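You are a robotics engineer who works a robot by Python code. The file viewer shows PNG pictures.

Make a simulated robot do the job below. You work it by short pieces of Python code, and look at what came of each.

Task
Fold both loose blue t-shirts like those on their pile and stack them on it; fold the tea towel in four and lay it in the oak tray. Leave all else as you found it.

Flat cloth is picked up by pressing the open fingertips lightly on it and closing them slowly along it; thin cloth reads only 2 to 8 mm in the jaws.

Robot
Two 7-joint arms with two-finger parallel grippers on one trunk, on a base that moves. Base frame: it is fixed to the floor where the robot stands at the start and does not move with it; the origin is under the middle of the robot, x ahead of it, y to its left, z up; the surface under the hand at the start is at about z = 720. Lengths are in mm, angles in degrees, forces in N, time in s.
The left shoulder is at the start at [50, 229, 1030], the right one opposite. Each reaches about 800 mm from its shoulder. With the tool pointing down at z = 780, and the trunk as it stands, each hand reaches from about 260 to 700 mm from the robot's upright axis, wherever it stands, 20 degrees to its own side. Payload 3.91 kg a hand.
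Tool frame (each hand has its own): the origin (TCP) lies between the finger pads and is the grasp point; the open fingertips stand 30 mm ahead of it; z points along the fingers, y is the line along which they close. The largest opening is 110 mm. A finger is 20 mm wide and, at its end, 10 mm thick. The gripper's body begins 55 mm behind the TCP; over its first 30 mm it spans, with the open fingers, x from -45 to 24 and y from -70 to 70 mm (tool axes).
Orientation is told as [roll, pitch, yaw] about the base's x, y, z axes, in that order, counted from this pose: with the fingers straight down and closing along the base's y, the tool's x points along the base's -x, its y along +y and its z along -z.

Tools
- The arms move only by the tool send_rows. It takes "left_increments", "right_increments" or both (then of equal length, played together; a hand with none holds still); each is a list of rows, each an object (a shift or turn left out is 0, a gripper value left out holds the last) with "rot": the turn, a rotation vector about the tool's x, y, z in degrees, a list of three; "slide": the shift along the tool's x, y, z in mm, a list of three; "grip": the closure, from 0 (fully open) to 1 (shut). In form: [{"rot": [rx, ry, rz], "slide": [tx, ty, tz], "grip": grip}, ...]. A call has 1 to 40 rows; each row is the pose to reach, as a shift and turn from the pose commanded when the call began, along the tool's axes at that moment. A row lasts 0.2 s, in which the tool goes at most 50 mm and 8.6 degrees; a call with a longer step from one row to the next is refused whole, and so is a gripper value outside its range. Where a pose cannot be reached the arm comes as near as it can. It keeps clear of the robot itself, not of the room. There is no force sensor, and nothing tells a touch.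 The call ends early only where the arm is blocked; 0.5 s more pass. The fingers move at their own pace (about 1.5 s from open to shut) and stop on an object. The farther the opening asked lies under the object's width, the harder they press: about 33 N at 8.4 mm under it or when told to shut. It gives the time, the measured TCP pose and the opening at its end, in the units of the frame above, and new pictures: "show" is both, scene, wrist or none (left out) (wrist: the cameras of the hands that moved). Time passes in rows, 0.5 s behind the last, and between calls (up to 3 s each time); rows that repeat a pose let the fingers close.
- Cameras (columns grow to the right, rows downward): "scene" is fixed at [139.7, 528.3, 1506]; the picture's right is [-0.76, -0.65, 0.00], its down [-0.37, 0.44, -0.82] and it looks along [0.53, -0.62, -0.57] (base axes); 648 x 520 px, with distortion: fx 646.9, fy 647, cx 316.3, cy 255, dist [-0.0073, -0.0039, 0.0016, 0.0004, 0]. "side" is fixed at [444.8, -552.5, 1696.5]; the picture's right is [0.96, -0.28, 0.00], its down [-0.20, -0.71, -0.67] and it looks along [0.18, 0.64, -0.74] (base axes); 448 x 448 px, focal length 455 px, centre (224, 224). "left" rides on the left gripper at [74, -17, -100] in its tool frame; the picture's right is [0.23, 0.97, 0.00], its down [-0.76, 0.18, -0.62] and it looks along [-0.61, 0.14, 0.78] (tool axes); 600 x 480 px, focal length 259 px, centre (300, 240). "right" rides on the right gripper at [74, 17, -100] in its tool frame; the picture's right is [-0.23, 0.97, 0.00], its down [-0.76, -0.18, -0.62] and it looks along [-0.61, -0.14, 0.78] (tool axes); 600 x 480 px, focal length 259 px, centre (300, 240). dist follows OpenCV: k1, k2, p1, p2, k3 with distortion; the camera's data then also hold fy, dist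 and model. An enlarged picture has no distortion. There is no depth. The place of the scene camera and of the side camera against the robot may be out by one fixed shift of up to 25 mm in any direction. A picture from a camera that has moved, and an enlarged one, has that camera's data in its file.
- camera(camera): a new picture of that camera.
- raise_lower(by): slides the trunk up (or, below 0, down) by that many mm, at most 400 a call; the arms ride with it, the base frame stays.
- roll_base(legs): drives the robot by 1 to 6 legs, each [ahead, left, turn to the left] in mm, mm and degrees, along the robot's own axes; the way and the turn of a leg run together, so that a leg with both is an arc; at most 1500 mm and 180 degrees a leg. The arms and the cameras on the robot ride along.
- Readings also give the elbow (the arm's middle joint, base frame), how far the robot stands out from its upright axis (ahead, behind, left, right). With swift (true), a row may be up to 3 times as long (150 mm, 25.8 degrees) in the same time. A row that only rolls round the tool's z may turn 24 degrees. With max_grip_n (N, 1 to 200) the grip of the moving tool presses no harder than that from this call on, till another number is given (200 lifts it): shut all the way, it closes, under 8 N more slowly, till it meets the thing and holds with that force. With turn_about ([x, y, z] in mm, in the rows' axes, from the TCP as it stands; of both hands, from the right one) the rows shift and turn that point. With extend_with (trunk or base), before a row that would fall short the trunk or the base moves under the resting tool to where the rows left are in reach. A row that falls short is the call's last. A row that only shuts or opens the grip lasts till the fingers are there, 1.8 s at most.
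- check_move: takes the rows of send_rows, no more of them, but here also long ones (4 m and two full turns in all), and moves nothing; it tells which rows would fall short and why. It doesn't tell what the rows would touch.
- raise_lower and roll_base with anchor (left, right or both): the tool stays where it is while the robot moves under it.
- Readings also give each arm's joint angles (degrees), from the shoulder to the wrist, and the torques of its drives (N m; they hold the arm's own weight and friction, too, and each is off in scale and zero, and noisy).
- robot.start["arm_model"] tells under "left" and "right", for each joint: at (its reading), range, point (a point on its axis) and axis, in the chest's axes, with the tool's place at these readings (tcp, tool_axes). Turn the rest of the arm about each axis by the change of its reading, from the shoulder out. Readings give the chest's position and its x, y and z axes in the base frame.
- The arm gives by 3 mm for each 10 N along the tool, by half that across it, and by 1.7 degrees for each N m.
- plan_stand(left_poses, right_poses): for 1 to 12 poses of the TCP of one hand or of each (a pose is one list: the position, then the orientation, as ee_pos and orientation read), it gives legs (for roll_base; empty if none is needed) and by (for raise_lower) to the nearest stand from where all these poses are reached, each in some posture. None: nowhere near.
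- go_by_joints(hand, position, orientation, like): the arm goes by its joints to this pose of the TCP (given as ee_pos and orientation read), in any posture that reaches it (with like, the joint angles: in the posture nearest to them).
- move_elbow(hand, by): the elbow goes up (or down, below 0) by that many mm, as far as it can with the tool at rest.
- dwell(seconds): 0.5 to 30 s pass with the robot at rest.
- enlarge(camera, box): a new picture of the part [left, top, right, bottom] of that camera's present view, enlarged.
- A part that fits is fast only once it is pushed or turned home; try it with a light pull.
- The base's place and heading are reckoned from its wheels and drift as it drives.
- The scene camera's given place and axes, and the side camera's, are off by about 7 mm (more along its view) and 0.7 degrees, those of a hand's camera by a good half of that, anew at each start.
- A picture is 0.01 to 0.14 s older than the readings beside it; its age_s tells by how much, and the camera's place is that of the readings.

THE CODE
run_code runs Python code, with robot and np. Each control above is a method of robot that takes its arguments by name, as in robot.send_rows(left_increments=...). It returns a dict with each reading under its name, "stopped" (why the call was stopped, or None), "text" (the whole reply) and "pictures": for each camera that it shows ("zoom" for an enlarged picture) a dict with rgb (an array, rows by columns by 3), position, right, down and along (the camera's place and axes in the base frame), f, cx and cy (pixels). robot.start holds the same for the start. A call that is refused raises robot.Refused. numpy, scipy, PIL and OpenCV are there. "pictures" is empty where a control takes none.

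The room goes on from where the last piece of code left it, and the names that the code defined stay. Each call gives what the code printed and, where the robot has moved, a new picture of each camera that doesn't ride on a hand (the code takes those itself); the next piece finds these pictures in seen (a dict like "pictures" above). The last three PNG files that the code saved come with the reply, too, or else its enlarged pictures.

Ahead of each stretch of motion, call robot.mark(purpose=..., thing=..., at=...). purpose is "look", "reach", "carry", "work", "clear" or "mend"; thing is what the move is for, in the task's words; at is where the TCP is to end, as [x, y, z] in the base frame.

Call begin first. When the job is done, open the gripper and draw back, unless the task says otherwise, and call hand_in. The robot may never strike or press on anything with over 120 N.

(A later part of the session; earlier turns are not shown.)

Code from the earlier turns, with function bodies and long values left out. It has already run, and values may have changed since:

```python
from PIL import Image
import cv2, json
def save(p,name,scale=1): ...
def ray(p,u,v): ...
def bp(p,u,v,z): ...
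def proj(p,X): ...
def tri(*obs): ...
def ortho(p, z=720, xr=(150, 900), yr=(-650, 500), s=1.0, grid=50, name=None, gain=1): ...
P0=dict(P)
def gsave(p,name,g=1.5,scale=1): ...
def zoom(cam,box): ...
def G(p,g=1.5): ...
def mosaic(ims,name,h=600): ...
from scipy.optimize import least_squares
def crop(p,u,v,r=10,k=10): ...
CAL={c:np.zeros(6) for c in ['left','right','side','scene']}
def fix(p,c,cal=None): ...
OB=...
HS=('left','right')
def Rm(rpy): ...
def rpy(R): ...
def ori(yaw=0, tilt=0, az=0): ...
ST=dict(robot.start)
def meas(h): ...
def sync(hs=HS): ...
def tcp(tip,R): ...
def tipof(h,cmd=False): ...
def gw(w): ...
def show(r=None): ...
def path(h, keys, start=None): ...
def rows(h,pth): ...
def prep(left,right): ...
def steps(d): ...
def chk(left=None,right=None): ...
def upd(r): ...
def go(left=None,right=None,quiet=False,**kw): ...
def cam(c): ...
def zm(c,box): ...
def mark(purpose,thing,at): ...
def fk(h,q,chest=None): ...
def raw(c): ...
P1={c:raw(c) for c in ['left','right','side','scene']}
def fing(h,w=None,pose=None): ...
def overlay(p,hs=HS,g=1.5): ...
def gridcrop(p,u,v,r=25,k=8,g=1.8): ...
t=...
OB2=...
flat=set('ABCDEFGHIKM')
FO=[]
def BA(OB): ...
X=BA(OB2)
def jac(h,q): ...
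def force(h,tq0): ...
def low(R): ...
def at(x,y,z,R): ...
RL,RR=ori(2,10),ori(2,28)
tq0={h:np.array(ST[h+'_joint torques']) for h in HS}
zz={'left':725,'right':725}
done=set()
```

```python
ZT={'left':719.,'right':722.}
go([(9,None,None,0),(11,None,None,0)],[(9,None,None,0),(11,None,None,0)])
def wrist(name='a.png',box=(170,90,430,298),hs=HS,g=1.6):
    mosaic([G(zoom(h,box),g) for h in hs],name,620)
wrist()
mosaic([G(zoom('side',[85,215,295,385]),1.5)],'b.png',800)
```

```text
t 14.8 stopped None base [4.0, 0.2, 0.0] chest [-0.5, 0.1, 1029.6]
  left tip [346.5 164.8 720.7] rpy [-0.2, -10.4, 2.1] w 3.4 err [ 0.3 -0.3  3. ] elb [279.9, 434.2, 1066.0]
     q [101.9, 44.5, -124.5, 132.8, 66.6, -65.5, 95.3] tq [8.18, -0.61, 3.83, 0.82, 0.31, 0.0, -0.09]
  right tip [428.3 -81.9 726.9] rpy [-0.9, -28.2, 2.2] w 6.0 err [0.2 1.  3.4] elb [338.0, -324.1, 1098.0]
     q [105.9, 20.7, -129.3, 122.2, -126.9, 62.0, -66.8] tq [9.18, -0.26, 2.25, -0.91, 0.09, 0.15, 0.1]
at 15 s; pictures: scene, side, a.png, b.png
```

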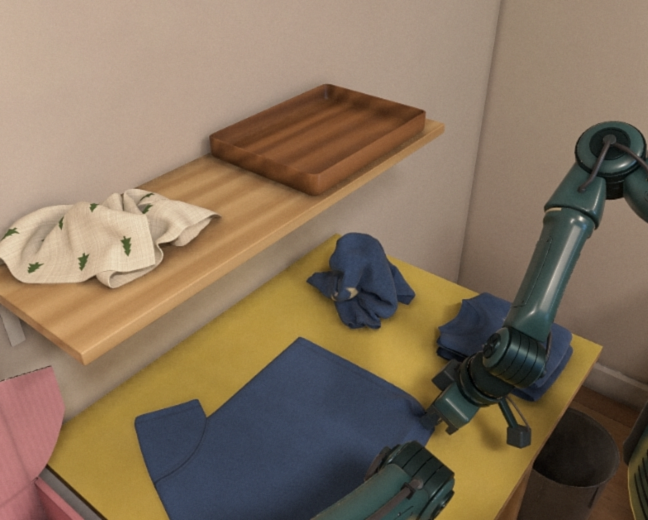

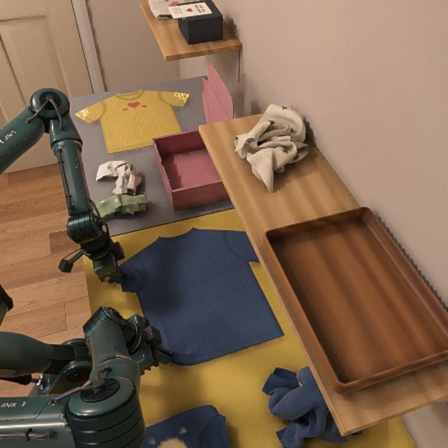

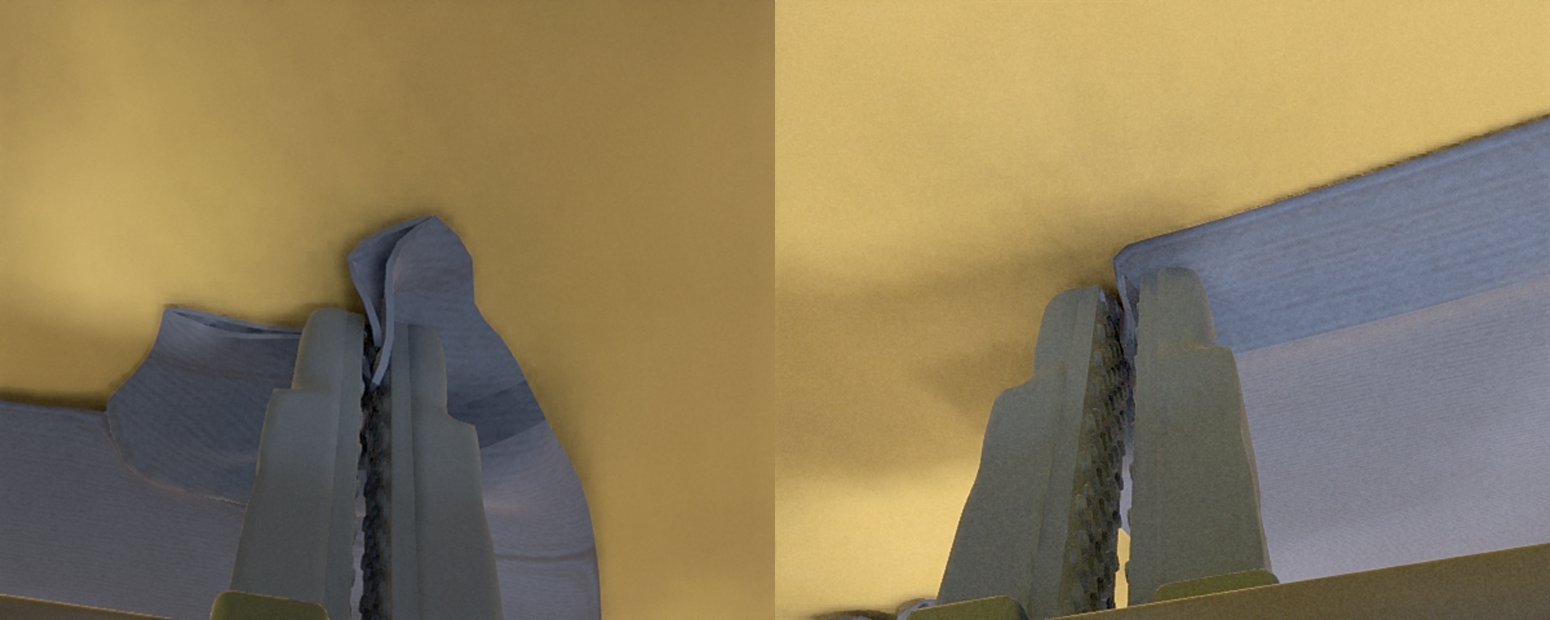

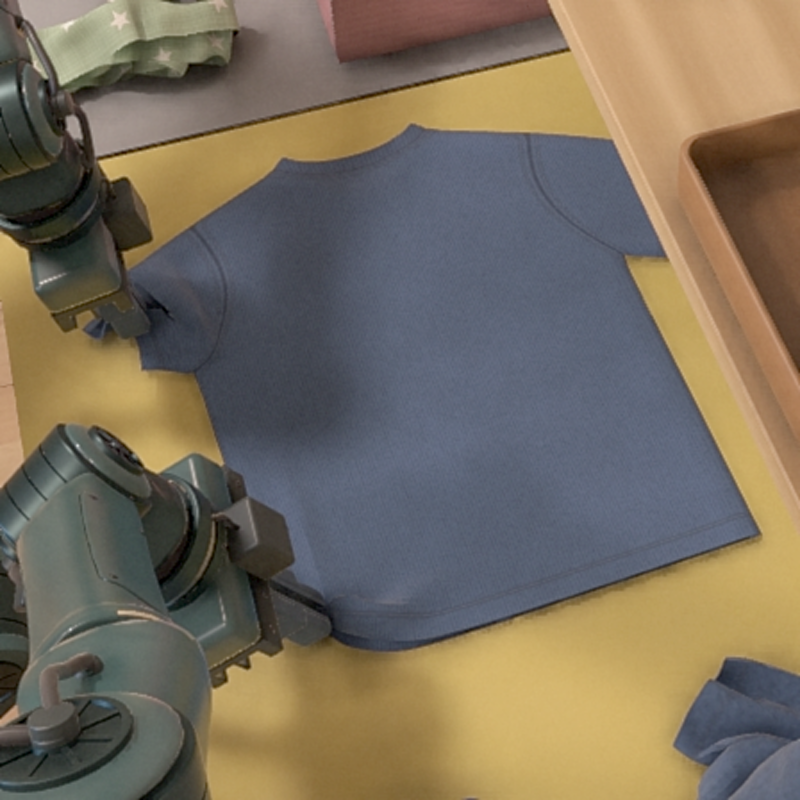

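```python
def top(name='a.png',z=720,xr=(250,870),yr=(-250,380),s=1.4,grid=50,g=1.5):
    a=ortho(zm('side',[70,195,330,448]),z=z,xr=xr,yr=yr,s=s,grid=grid,gain=g)
    b=ortho(zm('scene',[90,230,540,520]),z=z,xr=xr,yr=yr,s=s,grid=grid,gain=g)
    Image.fromarray(np.hstack([a,b])).save(name)
top()
```

```text
at 15 s; pictures: a.png
```

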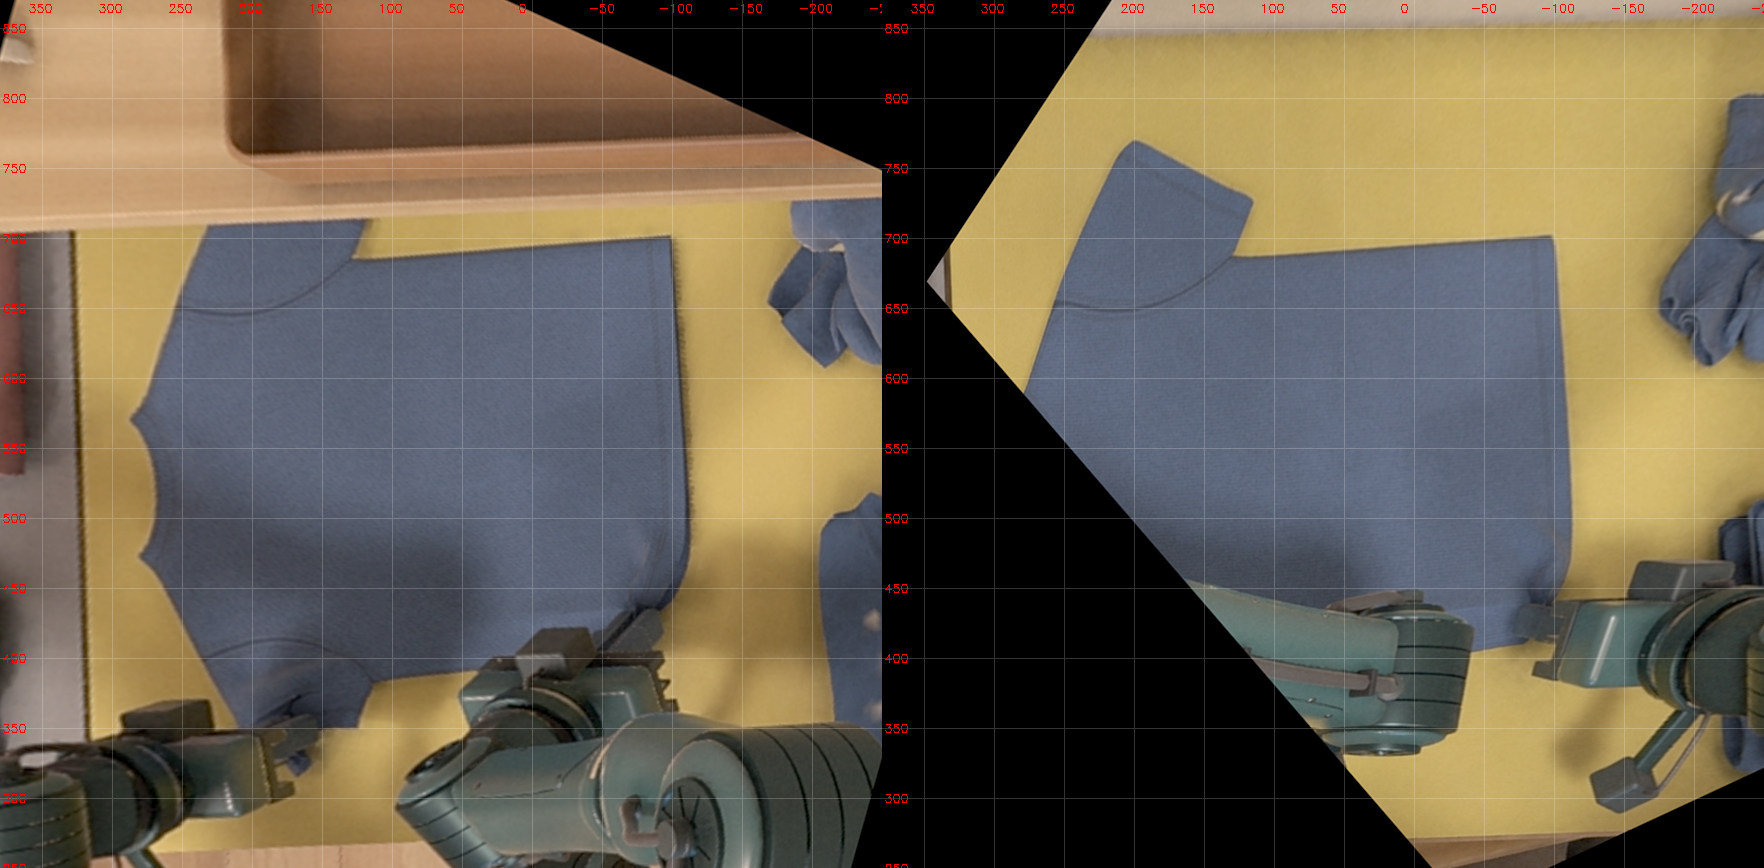

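```python
mark('work','flat blue t-shirt, fold near side in',(490,165,790))
L=[(2,(342,165,730),ori(2,8),0),(6,(296,165,742),ori(2,0),0),(10,(345,165,805),ori(2,0),0),(14,(430,165,815),ori(2,-5),0),(18,(490,165,765),ori(2,-10),0)]
Rr=[(2,(423,-83,733),ori(2,28),0),(6,(362,-86,742),ori(2,28),0),(10,(385,-86,768),ori(2,14),0),(14,(415,-86,772),ori(2,-4),0),(18,(440,-86,755),ori(2,-20),0)]
r=chk(L,Rr)
if 'every row' in r['text']:
    go(L,Rr); top(); wrist('b.png',box=(100,50,500,370))
```

```text
left rows 18 max step 26.6 max turn 2.3
right rows 18 max step 20.8 max turn 4.6
every row is in reach
t 18.9 stopped None base [4.0, 0.2, 0.0] chest [-0.1, 0.2, 1029.2]
  left tip [489.6 164.7 765. ] rpy [0.2, 9.9, 2.0] w 3.4 err [-0.4 -0.2  0.1] elb [324.0, 368.9, 1068.9]
     q [100.0, 30.2, -114.3, 82.8, 109.2, -78.8, 49.1] tq [16.35, 0.12, 7.19, -2.27, -0.37, -0.21, -0.03]
  right tip [439.7 -84.8 755.3] rpy [1.0, 19.8, 2.3] w 3.4 err [-0.4  1.1  0.3] elb [346.8, -313.1, 1064.0]
     q [98.4, 19.1, -115.4, 80.7, -60.7, 80.5, -129.1] tq [15.05, 0.55, 4.54, -1.51, 0.08, 0.49, 0.15]
at 19 s; pictures: scene, side, a.png, b.png
```

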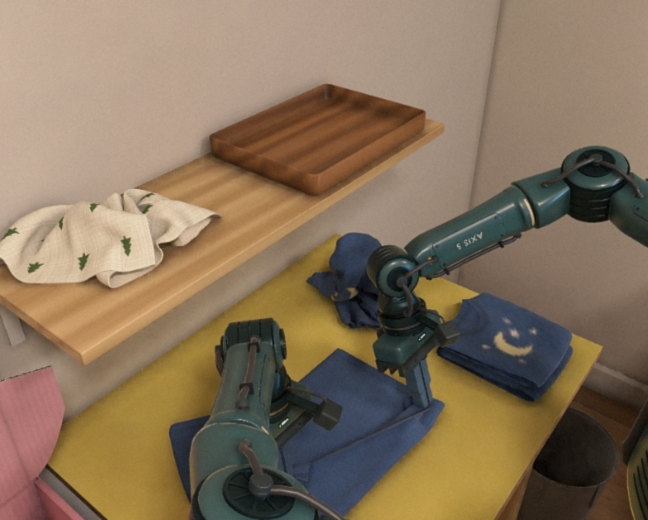

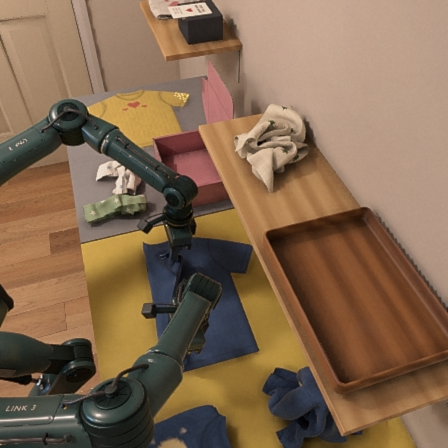

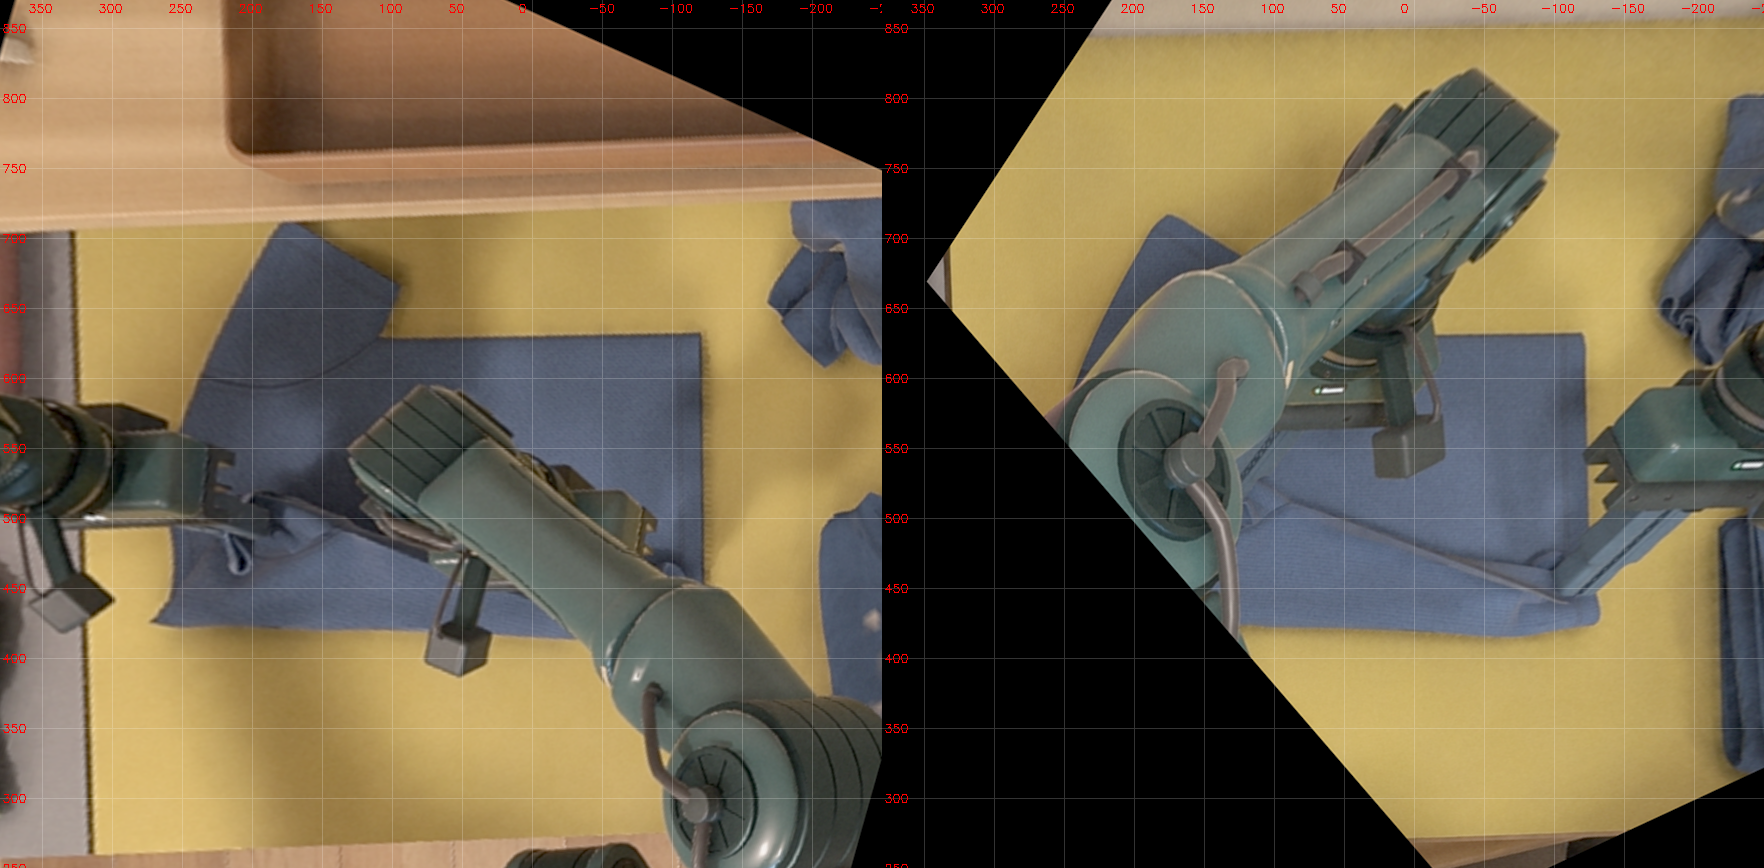

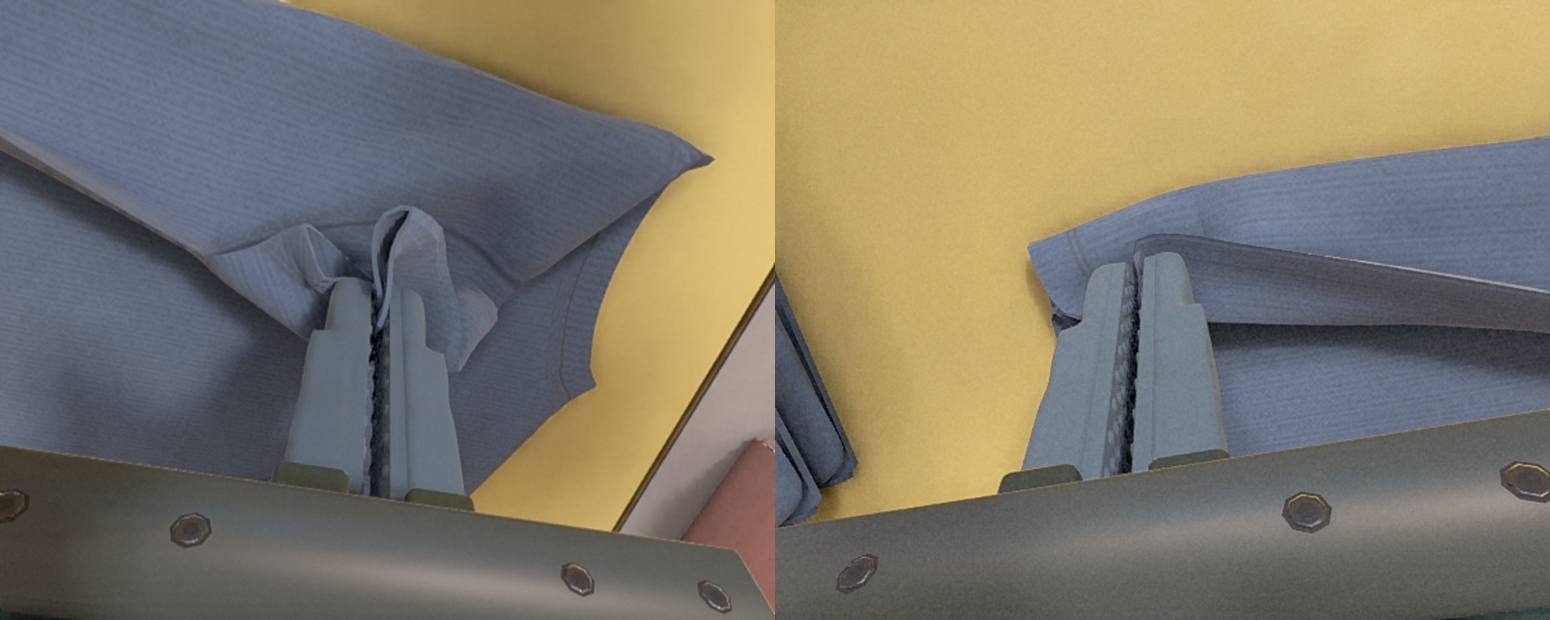

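```python
mark('mend','flat blue t-shirt, set the near fold line',(485,135,770))
L=[(3,(450,148,805),ori(2,-8),0),(6,(395,136,818),ori(2,-12),0),(9,(440,135,798),ori(2,-22),0),(13,(485,135,745),ori(2,-30),0)]
Rr=[(3,(420,-85,762),ori(2,-22),0),(6,(388,-85,760),ori(2,-28),0),(9,(402,-85,757),ori(2,-37),0),(13,(418,-85,748),ori(2,-44),0)]
r=chk(L,Rr)
if 'every row' in r['text']:
    go(L,Rr); top(); wrist('b.png',box=(100,50,500,370))
```

```text
left rows 13 max step 25.2 max turn 3.6
right rows 13 max step 12.7 max turn 3.2
every row is in reach
t 21.9 stopped None base [4.0, 0.2, 0.0] chest [-0.2, 0.1, 1029.0]
  left tip [484.8 135.  744.5] rpy [1.3, 29.9, 2.5] w 3.4 err [-0.2  0.  -0.5] elb [354.0, 292.1, 1024.0]
     q [90.5, 15.1, -113.1, 54.4, 121.8, -96.3, 37.2] tq [18.68, 0.69, 5.67, -1.5, 0.15, -0.34, -0.08]
  right tip [418.3 -84.5 748.6] rpy [2.3, 43.9, 3.0] w 3.4 err [0.3 0.4 0.6] elb [358.0, -268.8, 1013.0]
     q [88.6, 10.7, -114.6, 57.5, -47.2, 101.1, -140.4] tq [15.75, -0.59, 4.43, -1.83, 0.4, 0.6, 0.17]
at 22 s; pictures: scene, side, a.png, b.png
```

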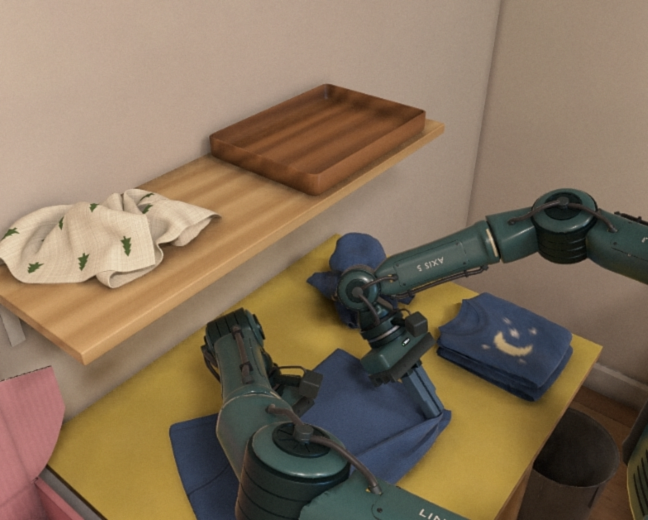

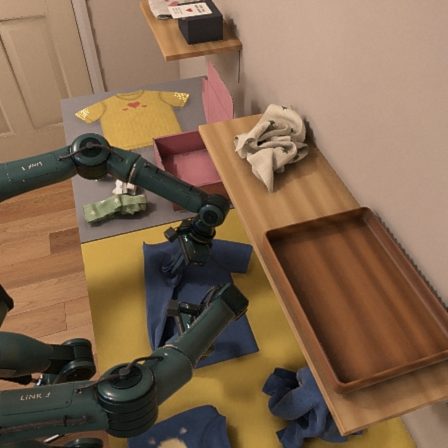

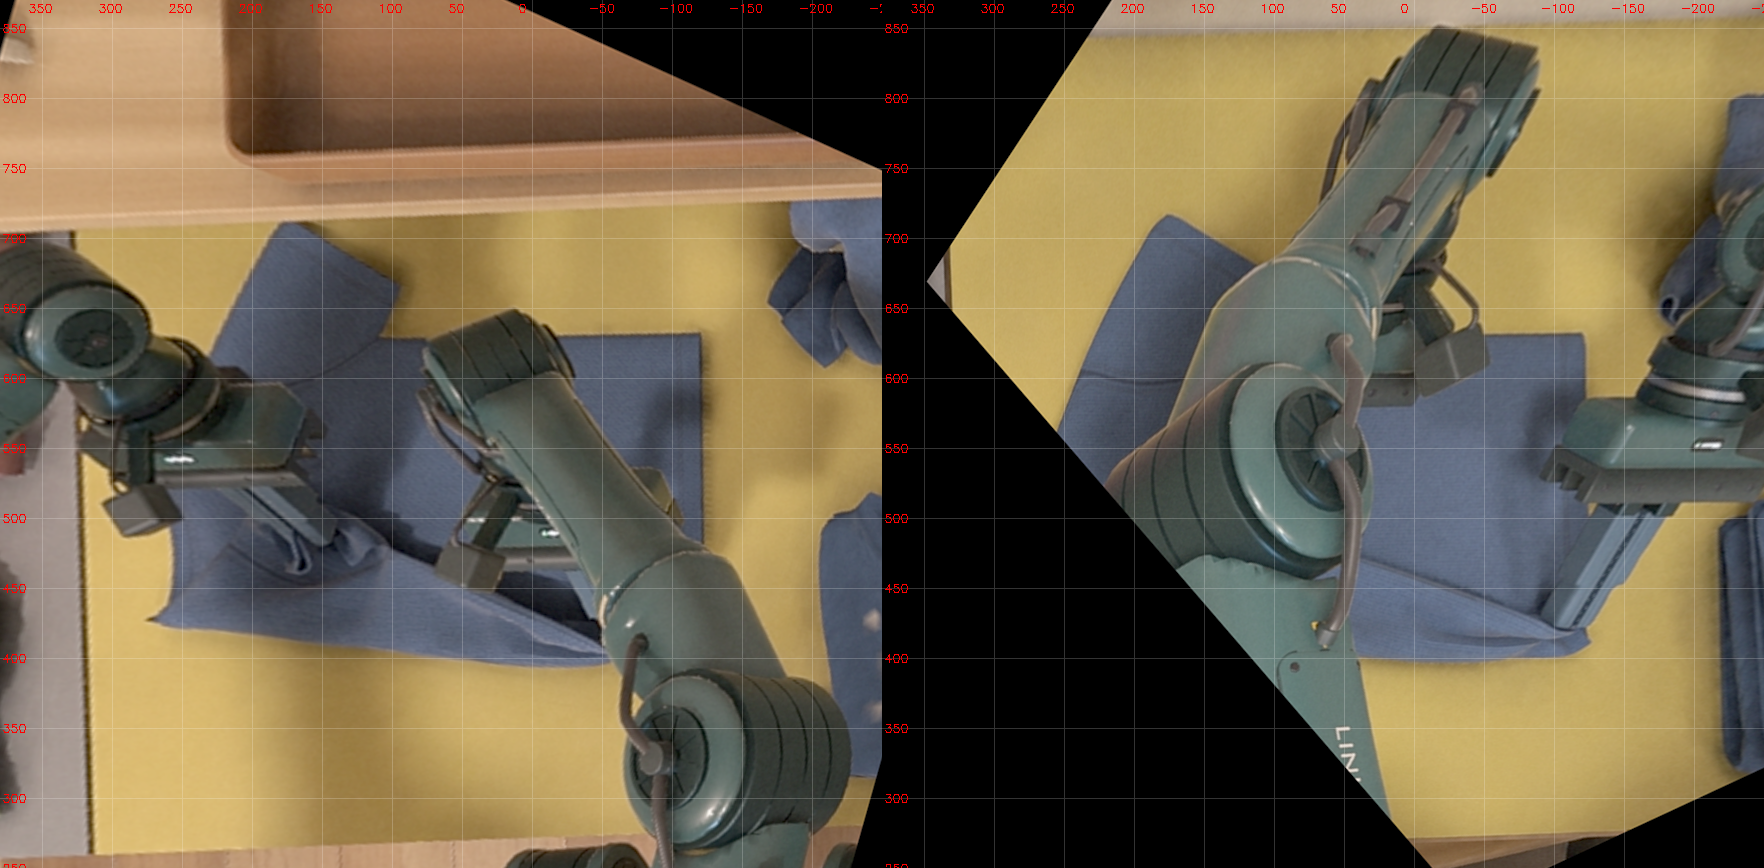

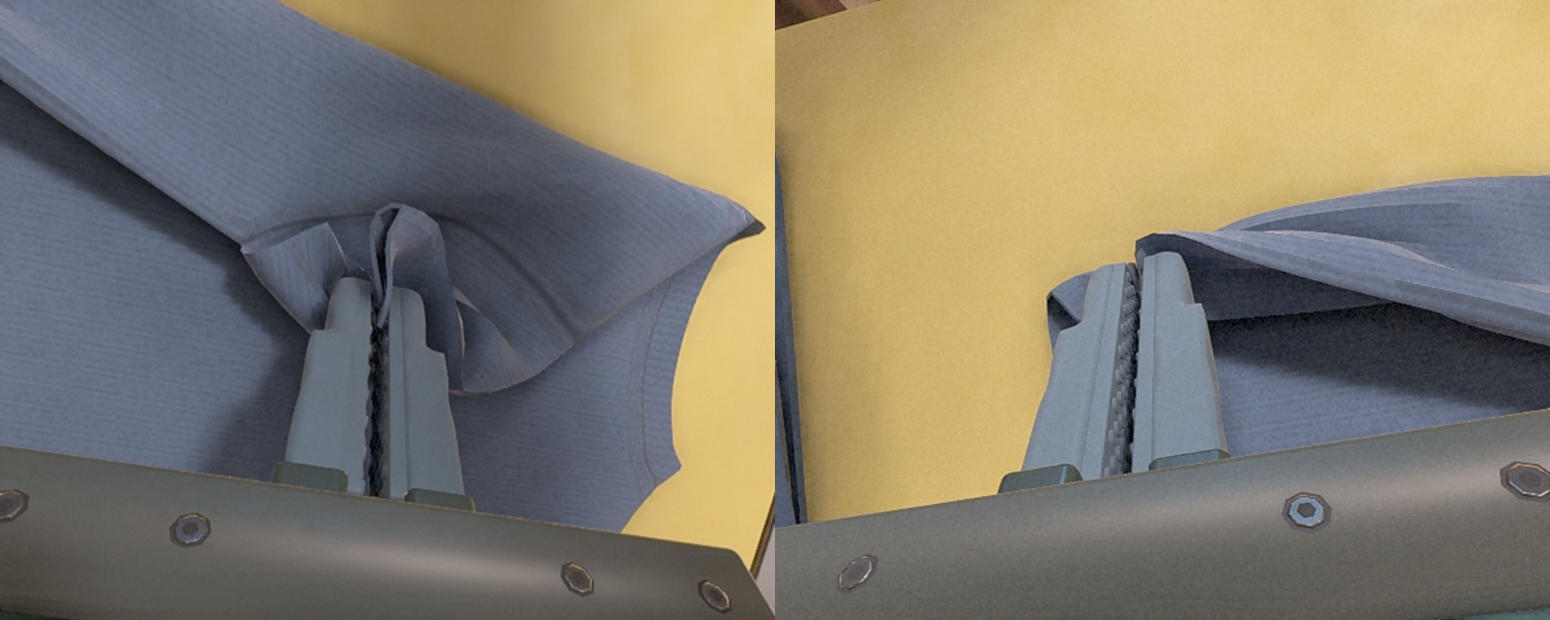

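```python
mark('mend','flat blue t-shirt, set the near fold line at the shoulder',(440,140,780))
L=[(3,(425,138,803),ori(2,-22),0),(7,(335,145,790),ori(2,-14),0),(10,(385,142,800),ori(2,-26),0),(14,(438,140,765),ori(2,-40),0)]
Rr=[(3,(414,-85,754),ori(2,-44),0),(7,(400,-85,758),ori(2,-44),0),(10,(408,-85,757),ori(2,-45),0),(14,(422,-85,750),ori(2,-46),0)]
r=chk(L,Rr)
if 'every row' in r['text']:
    go(L,Rr); top(); wrist('b.png',box=(100,50,500,370))
```

```text
left rows 14 max step 38.4 max turn 4.2
right rows 14 max step 5.3 max turn 0.4
every row is in reach
t 25.1 stopped None base [4.0, 0.2, 0.0] chest [-0.3, 0.1, 1029.3]
  left tip [437.6 139.9 765. ] rpy [1.9, 39.8, 2.9] w 3.4 err [-0.5 -0.1  0. ] elb [350.0, 308.9, 1030.0]
     q [91.6, 18.4, -113.8, 61.5, 128.1, -101.7, 40.9] tq [18.09, 0.49, 6.15, -1.29, 0.32, -0.43, -0.08]
  right tip [422.4 -84.5 750.1] rpy [1.8, 45.9, 2.7] w 3.4 err [0.4 0.6 0.2] elb [358.1, -258.0, 1007.0]
     q [87.3, 8.7, -114.3, 52.7, -46.9, 104.4, -141.8] tq [15.7, -0.47, 3.93, -1.54, 0.36, 0.55, 0.13]
at 25 s; pictures: scene, side, a.png, b.png
```

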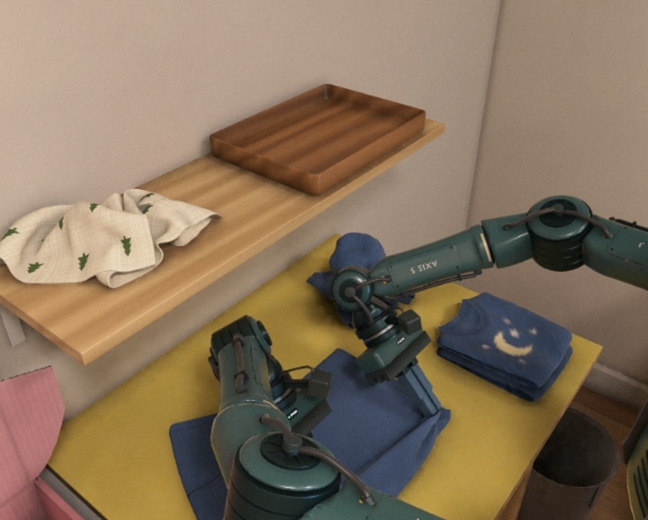

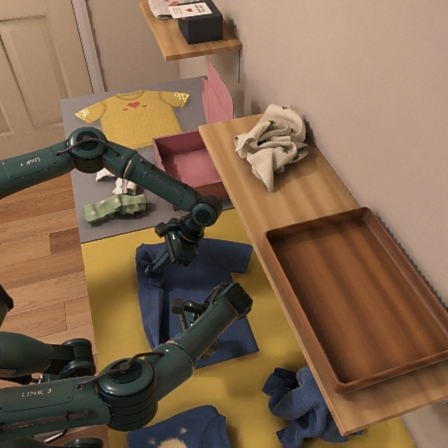

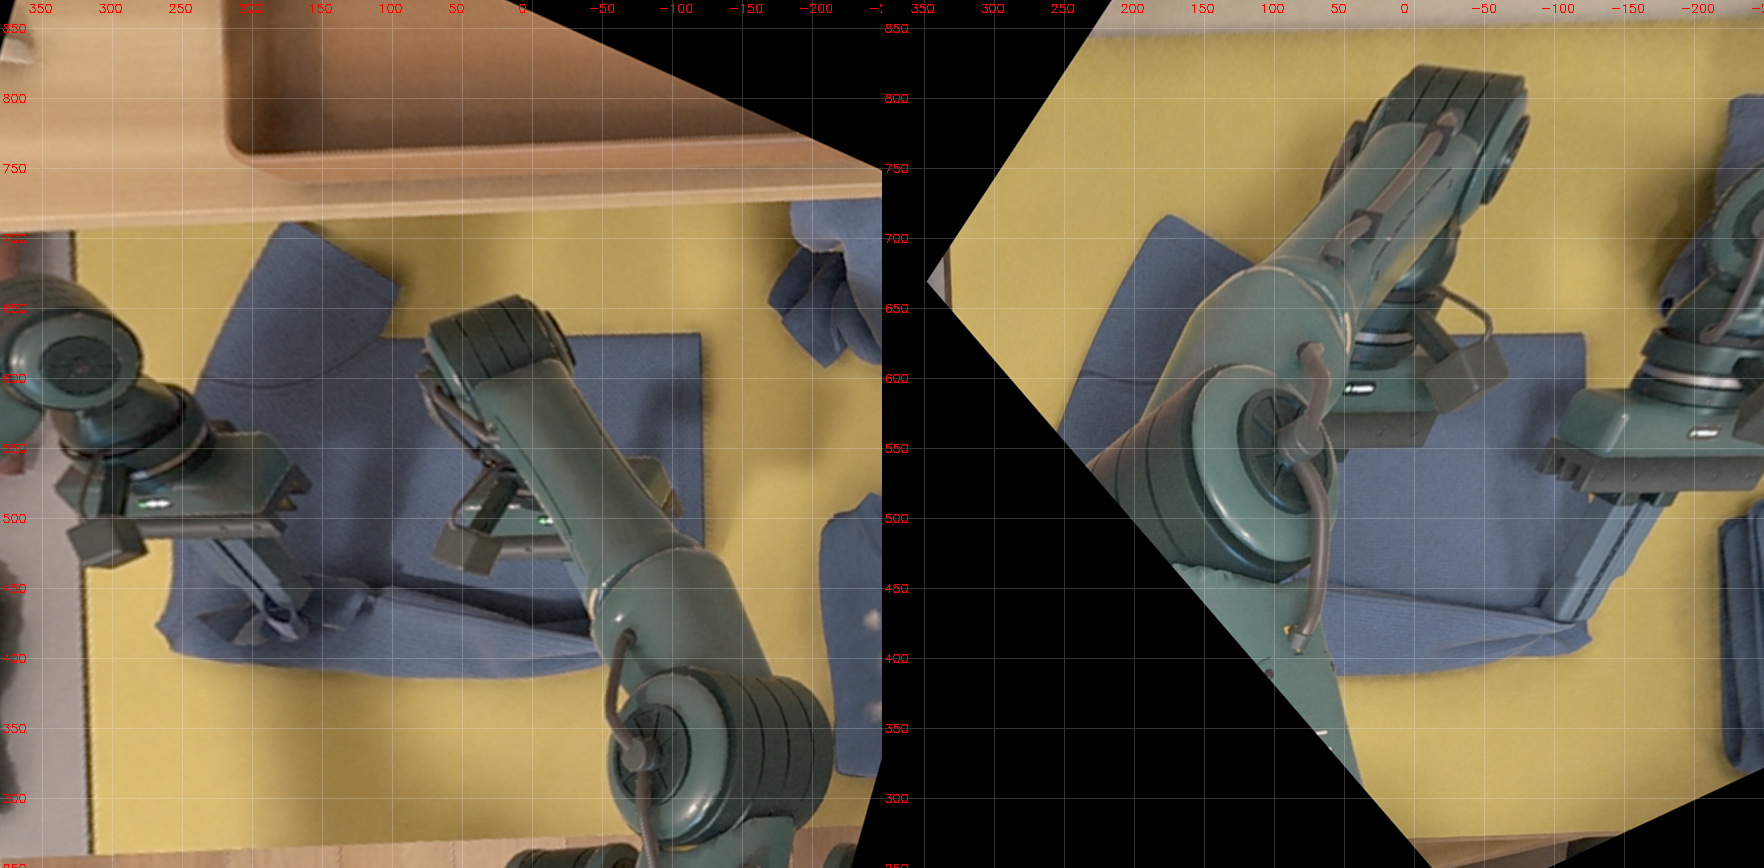

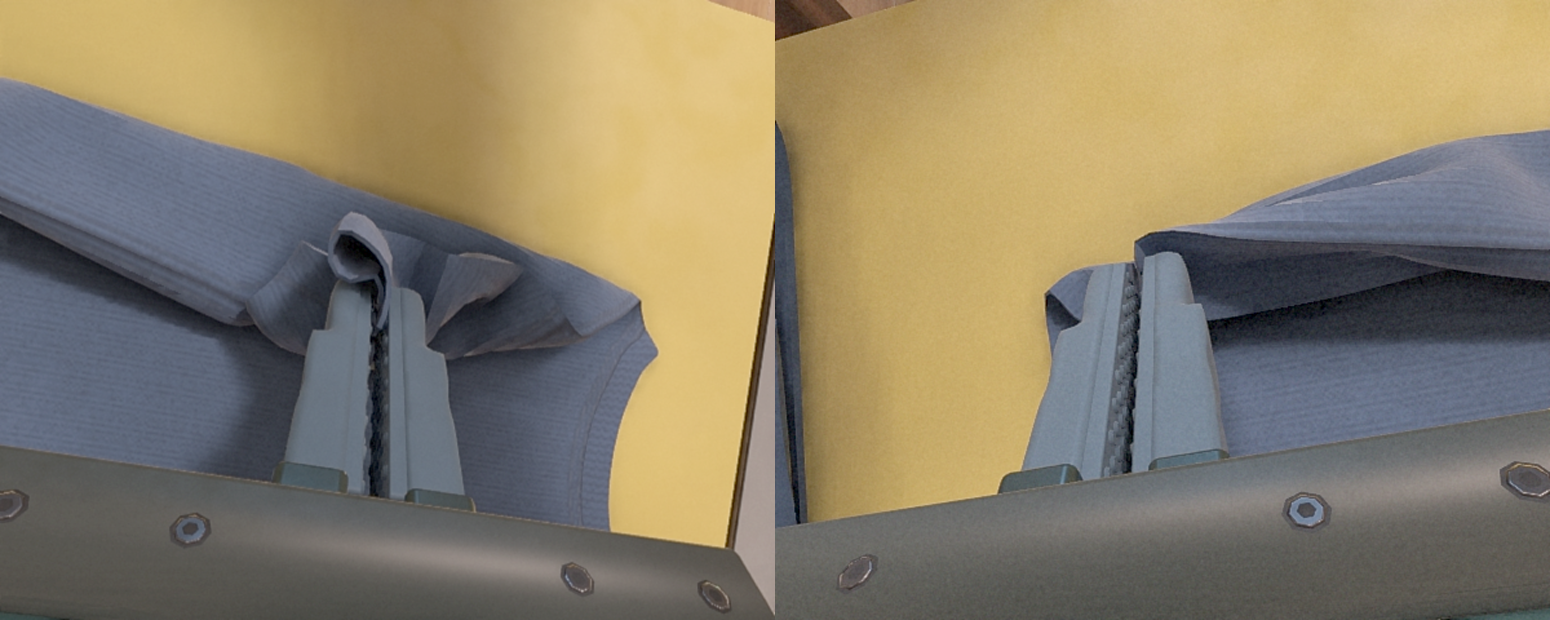

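```python
mark('clear','flat blue t-shirt, near flap',(520,140,830))
L=[(3,(450,140,750),ori(2,-40),0),(5,(455,140,747),ori(2,-40),25),(8,(490,140,752),ori(2,-30),35),(15,(560,140,815),ori(2,10),40)]
Rr=[(3,(432,-86,741),ori(2,-45),0),(5,(436,-86,739),ori(2,-45),20),(8,(470,-86,742),ori(2,-33),25),(15,(550,-100,810),ori(2,10),40)]
r=chk(L,Rr)
if 'every row' in r['text']:
    go(L,Rr); top(); wrist('b.png',box=(0,0,600,400))
```

```text
left rows 15 max step 16.4 max turn 6.7
right rows 15 max step 18.6 max turn 7.2
every row is in reach
t 28.8 stopped None base [4.0, 0.2, 0.0] chest [0.3, 0.1, 1029.8]
  left tip [559.8 140.3 815.1] rpy [-0.3, -10.2, 2.0] w 39.5 err [-0.3  0.3  0.1] elb [322.8, 353.2, 1110.0]
     q [108.2, 26.8, -117.4, 84.4, 100.1, -67.4, 55.8] tq [16.88, 0.1, 7.67, -2.19, -0.26, 0.16, -0.09]
  right tip [550.6 -99.7 810.3] rpy [-0.4, -10.0, 2.0] w 39.8 err [0.6 0.3 0.3] elb [332.0, -321.2, 1121.0]
     q [109.9, 20.4, -120.4, 84.0, -76.8, 64.7, -123.9] tq [14.6, 0.09, 5.29, -3.22, -0.09, 0.03, 0.05]
at 29 s; pictures: scene, side, a.png, b.png
```

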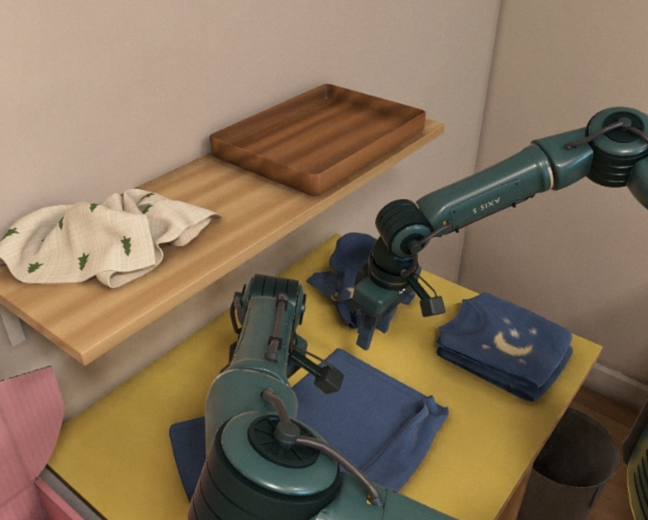

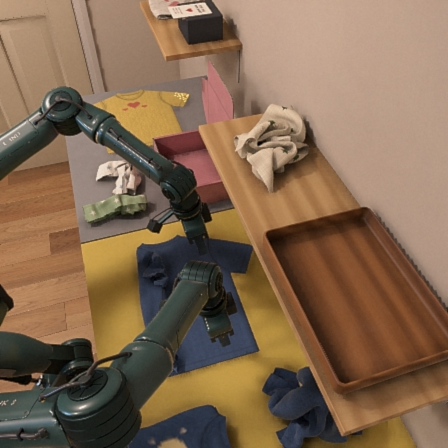

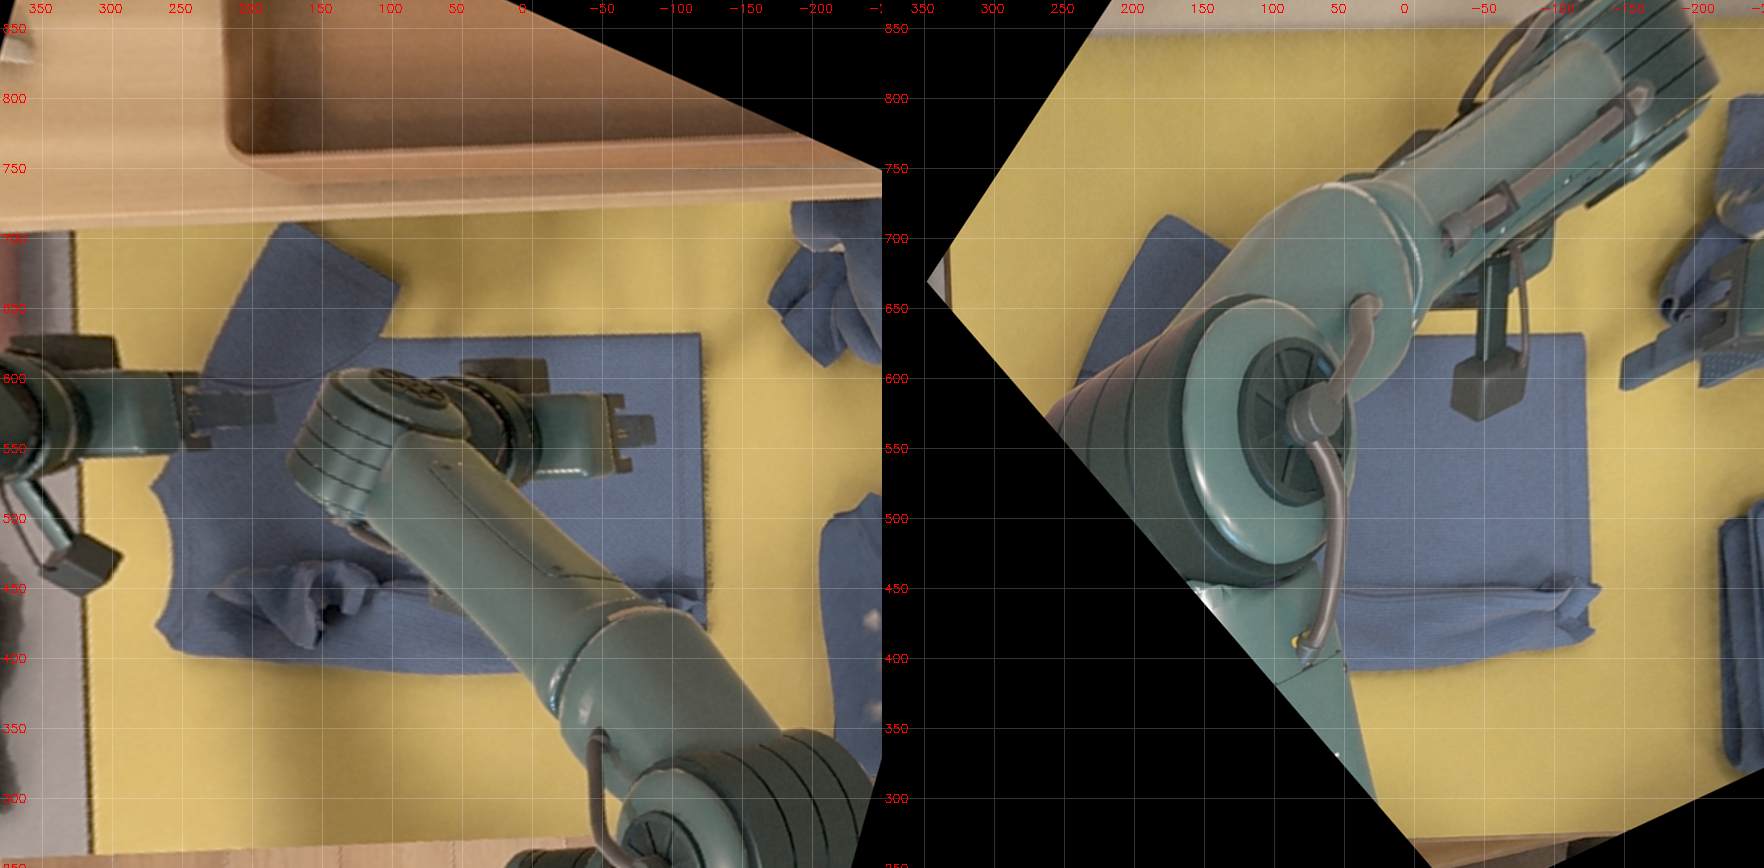

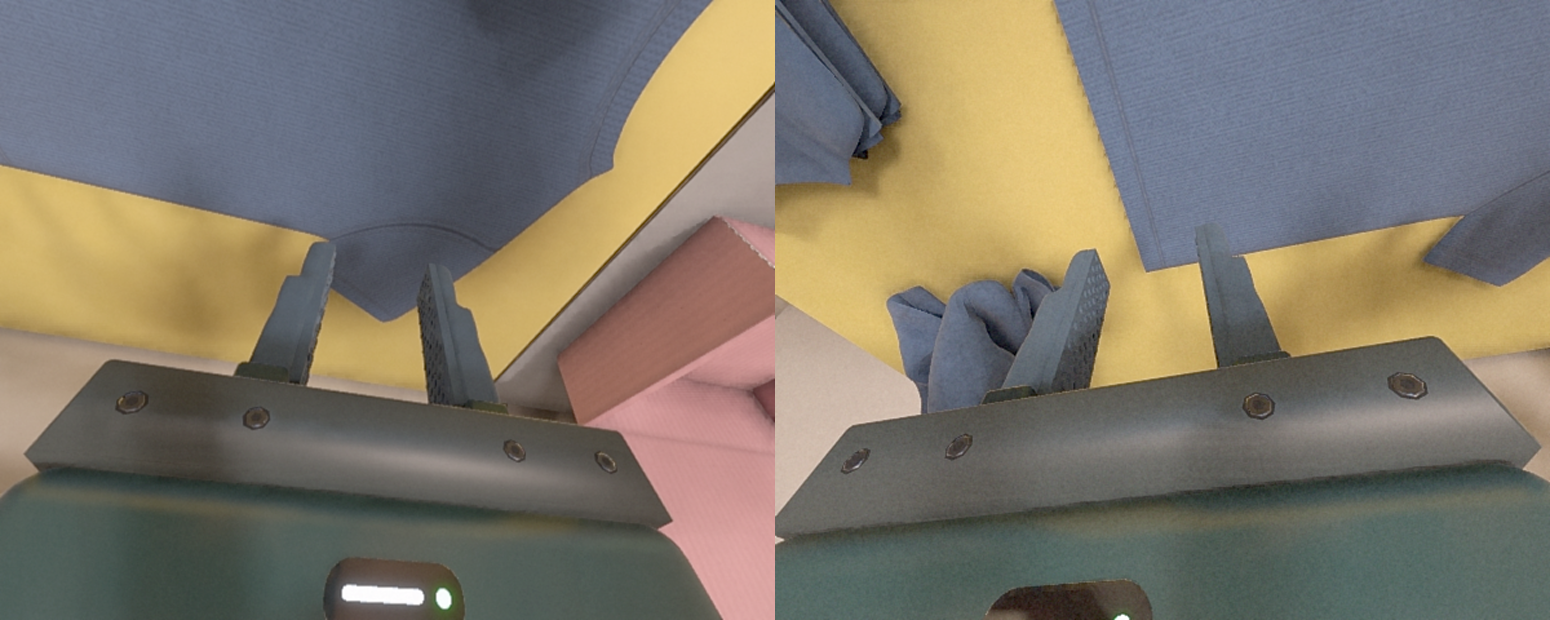

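```python
za=zm('side',[125,230,195,300]); zb=zm('scene',[370,375,470,465]); zc=zm('side',[150,335,205,390])
mosaic([G(za,1.8),G(zb,1.8),G(zc,1.8)],'a.png',620)
```

```text
at 29 s; pictures: none, as the robot has not moved
```

View /workdir/runs/start0/a.png

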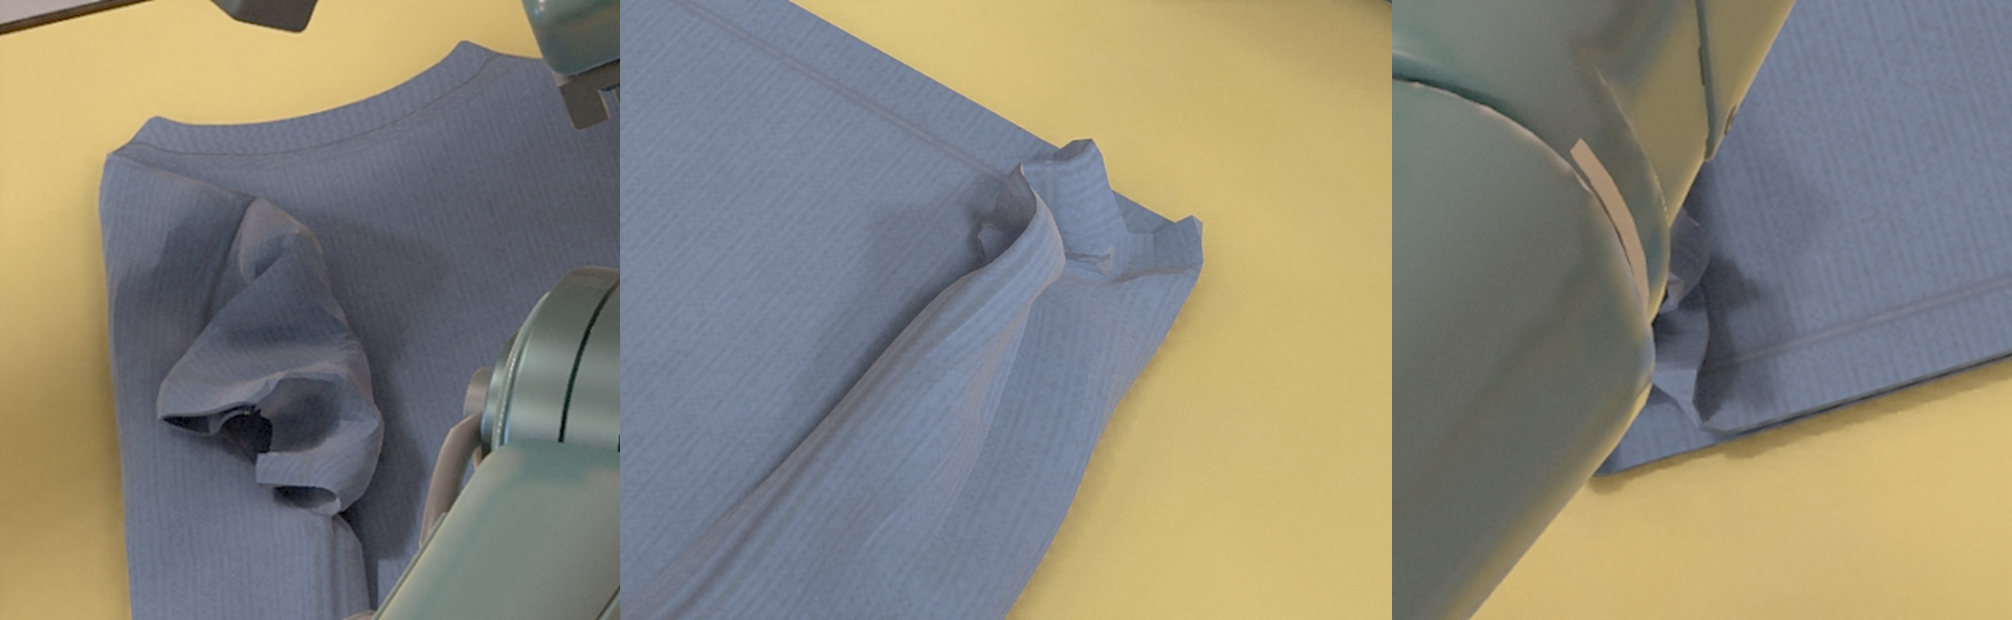

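```python
mark('mend','flat blue t-shirt, bunched near sleeve and hem corner',(432,148,830))
L=[(13,(430,150,800),ori(-88,0),60)]
Rr=[(13,(437,-103,795),ori(-88,0),45)]
r=chk(L,Rr)
if 'every row' in r['text']:
    go(L,Rr)
    Hl=zm('left',(150,40,450,280));Hr=zm('right',(150,40,450,280));za=zm('side',[125,230,195,300]); zb=zm('scene',[370,375,470,465]); zc=zm('side',[150,335,205,390])
    mosaic([G(Hl,1.7),G(Hr,1.7)],'a.png',720); mosaic([G(za,1.8),G(zb,1.8),G(zc,1.8)],'b.png',600)
```

```text
left rows 13 max step 14.6 max turn 8.7
right rows 13 max step 12.6 max turn 8.7
every row is in reach
Traceback (most recent call last):
  File "code20", line 7, in <module>
    go(L,Rr)
    ~~^^^^^^
  File "code7", line 61, in go
    r=robot.send_rows(**{h+'_increments':rows(h,v[i:i+40]) for h,v in d.items()},**kw); upd(r)
Refused: row 7 steps farther than a row can; nothing moved
at 29 s; pictures: scene, side
```

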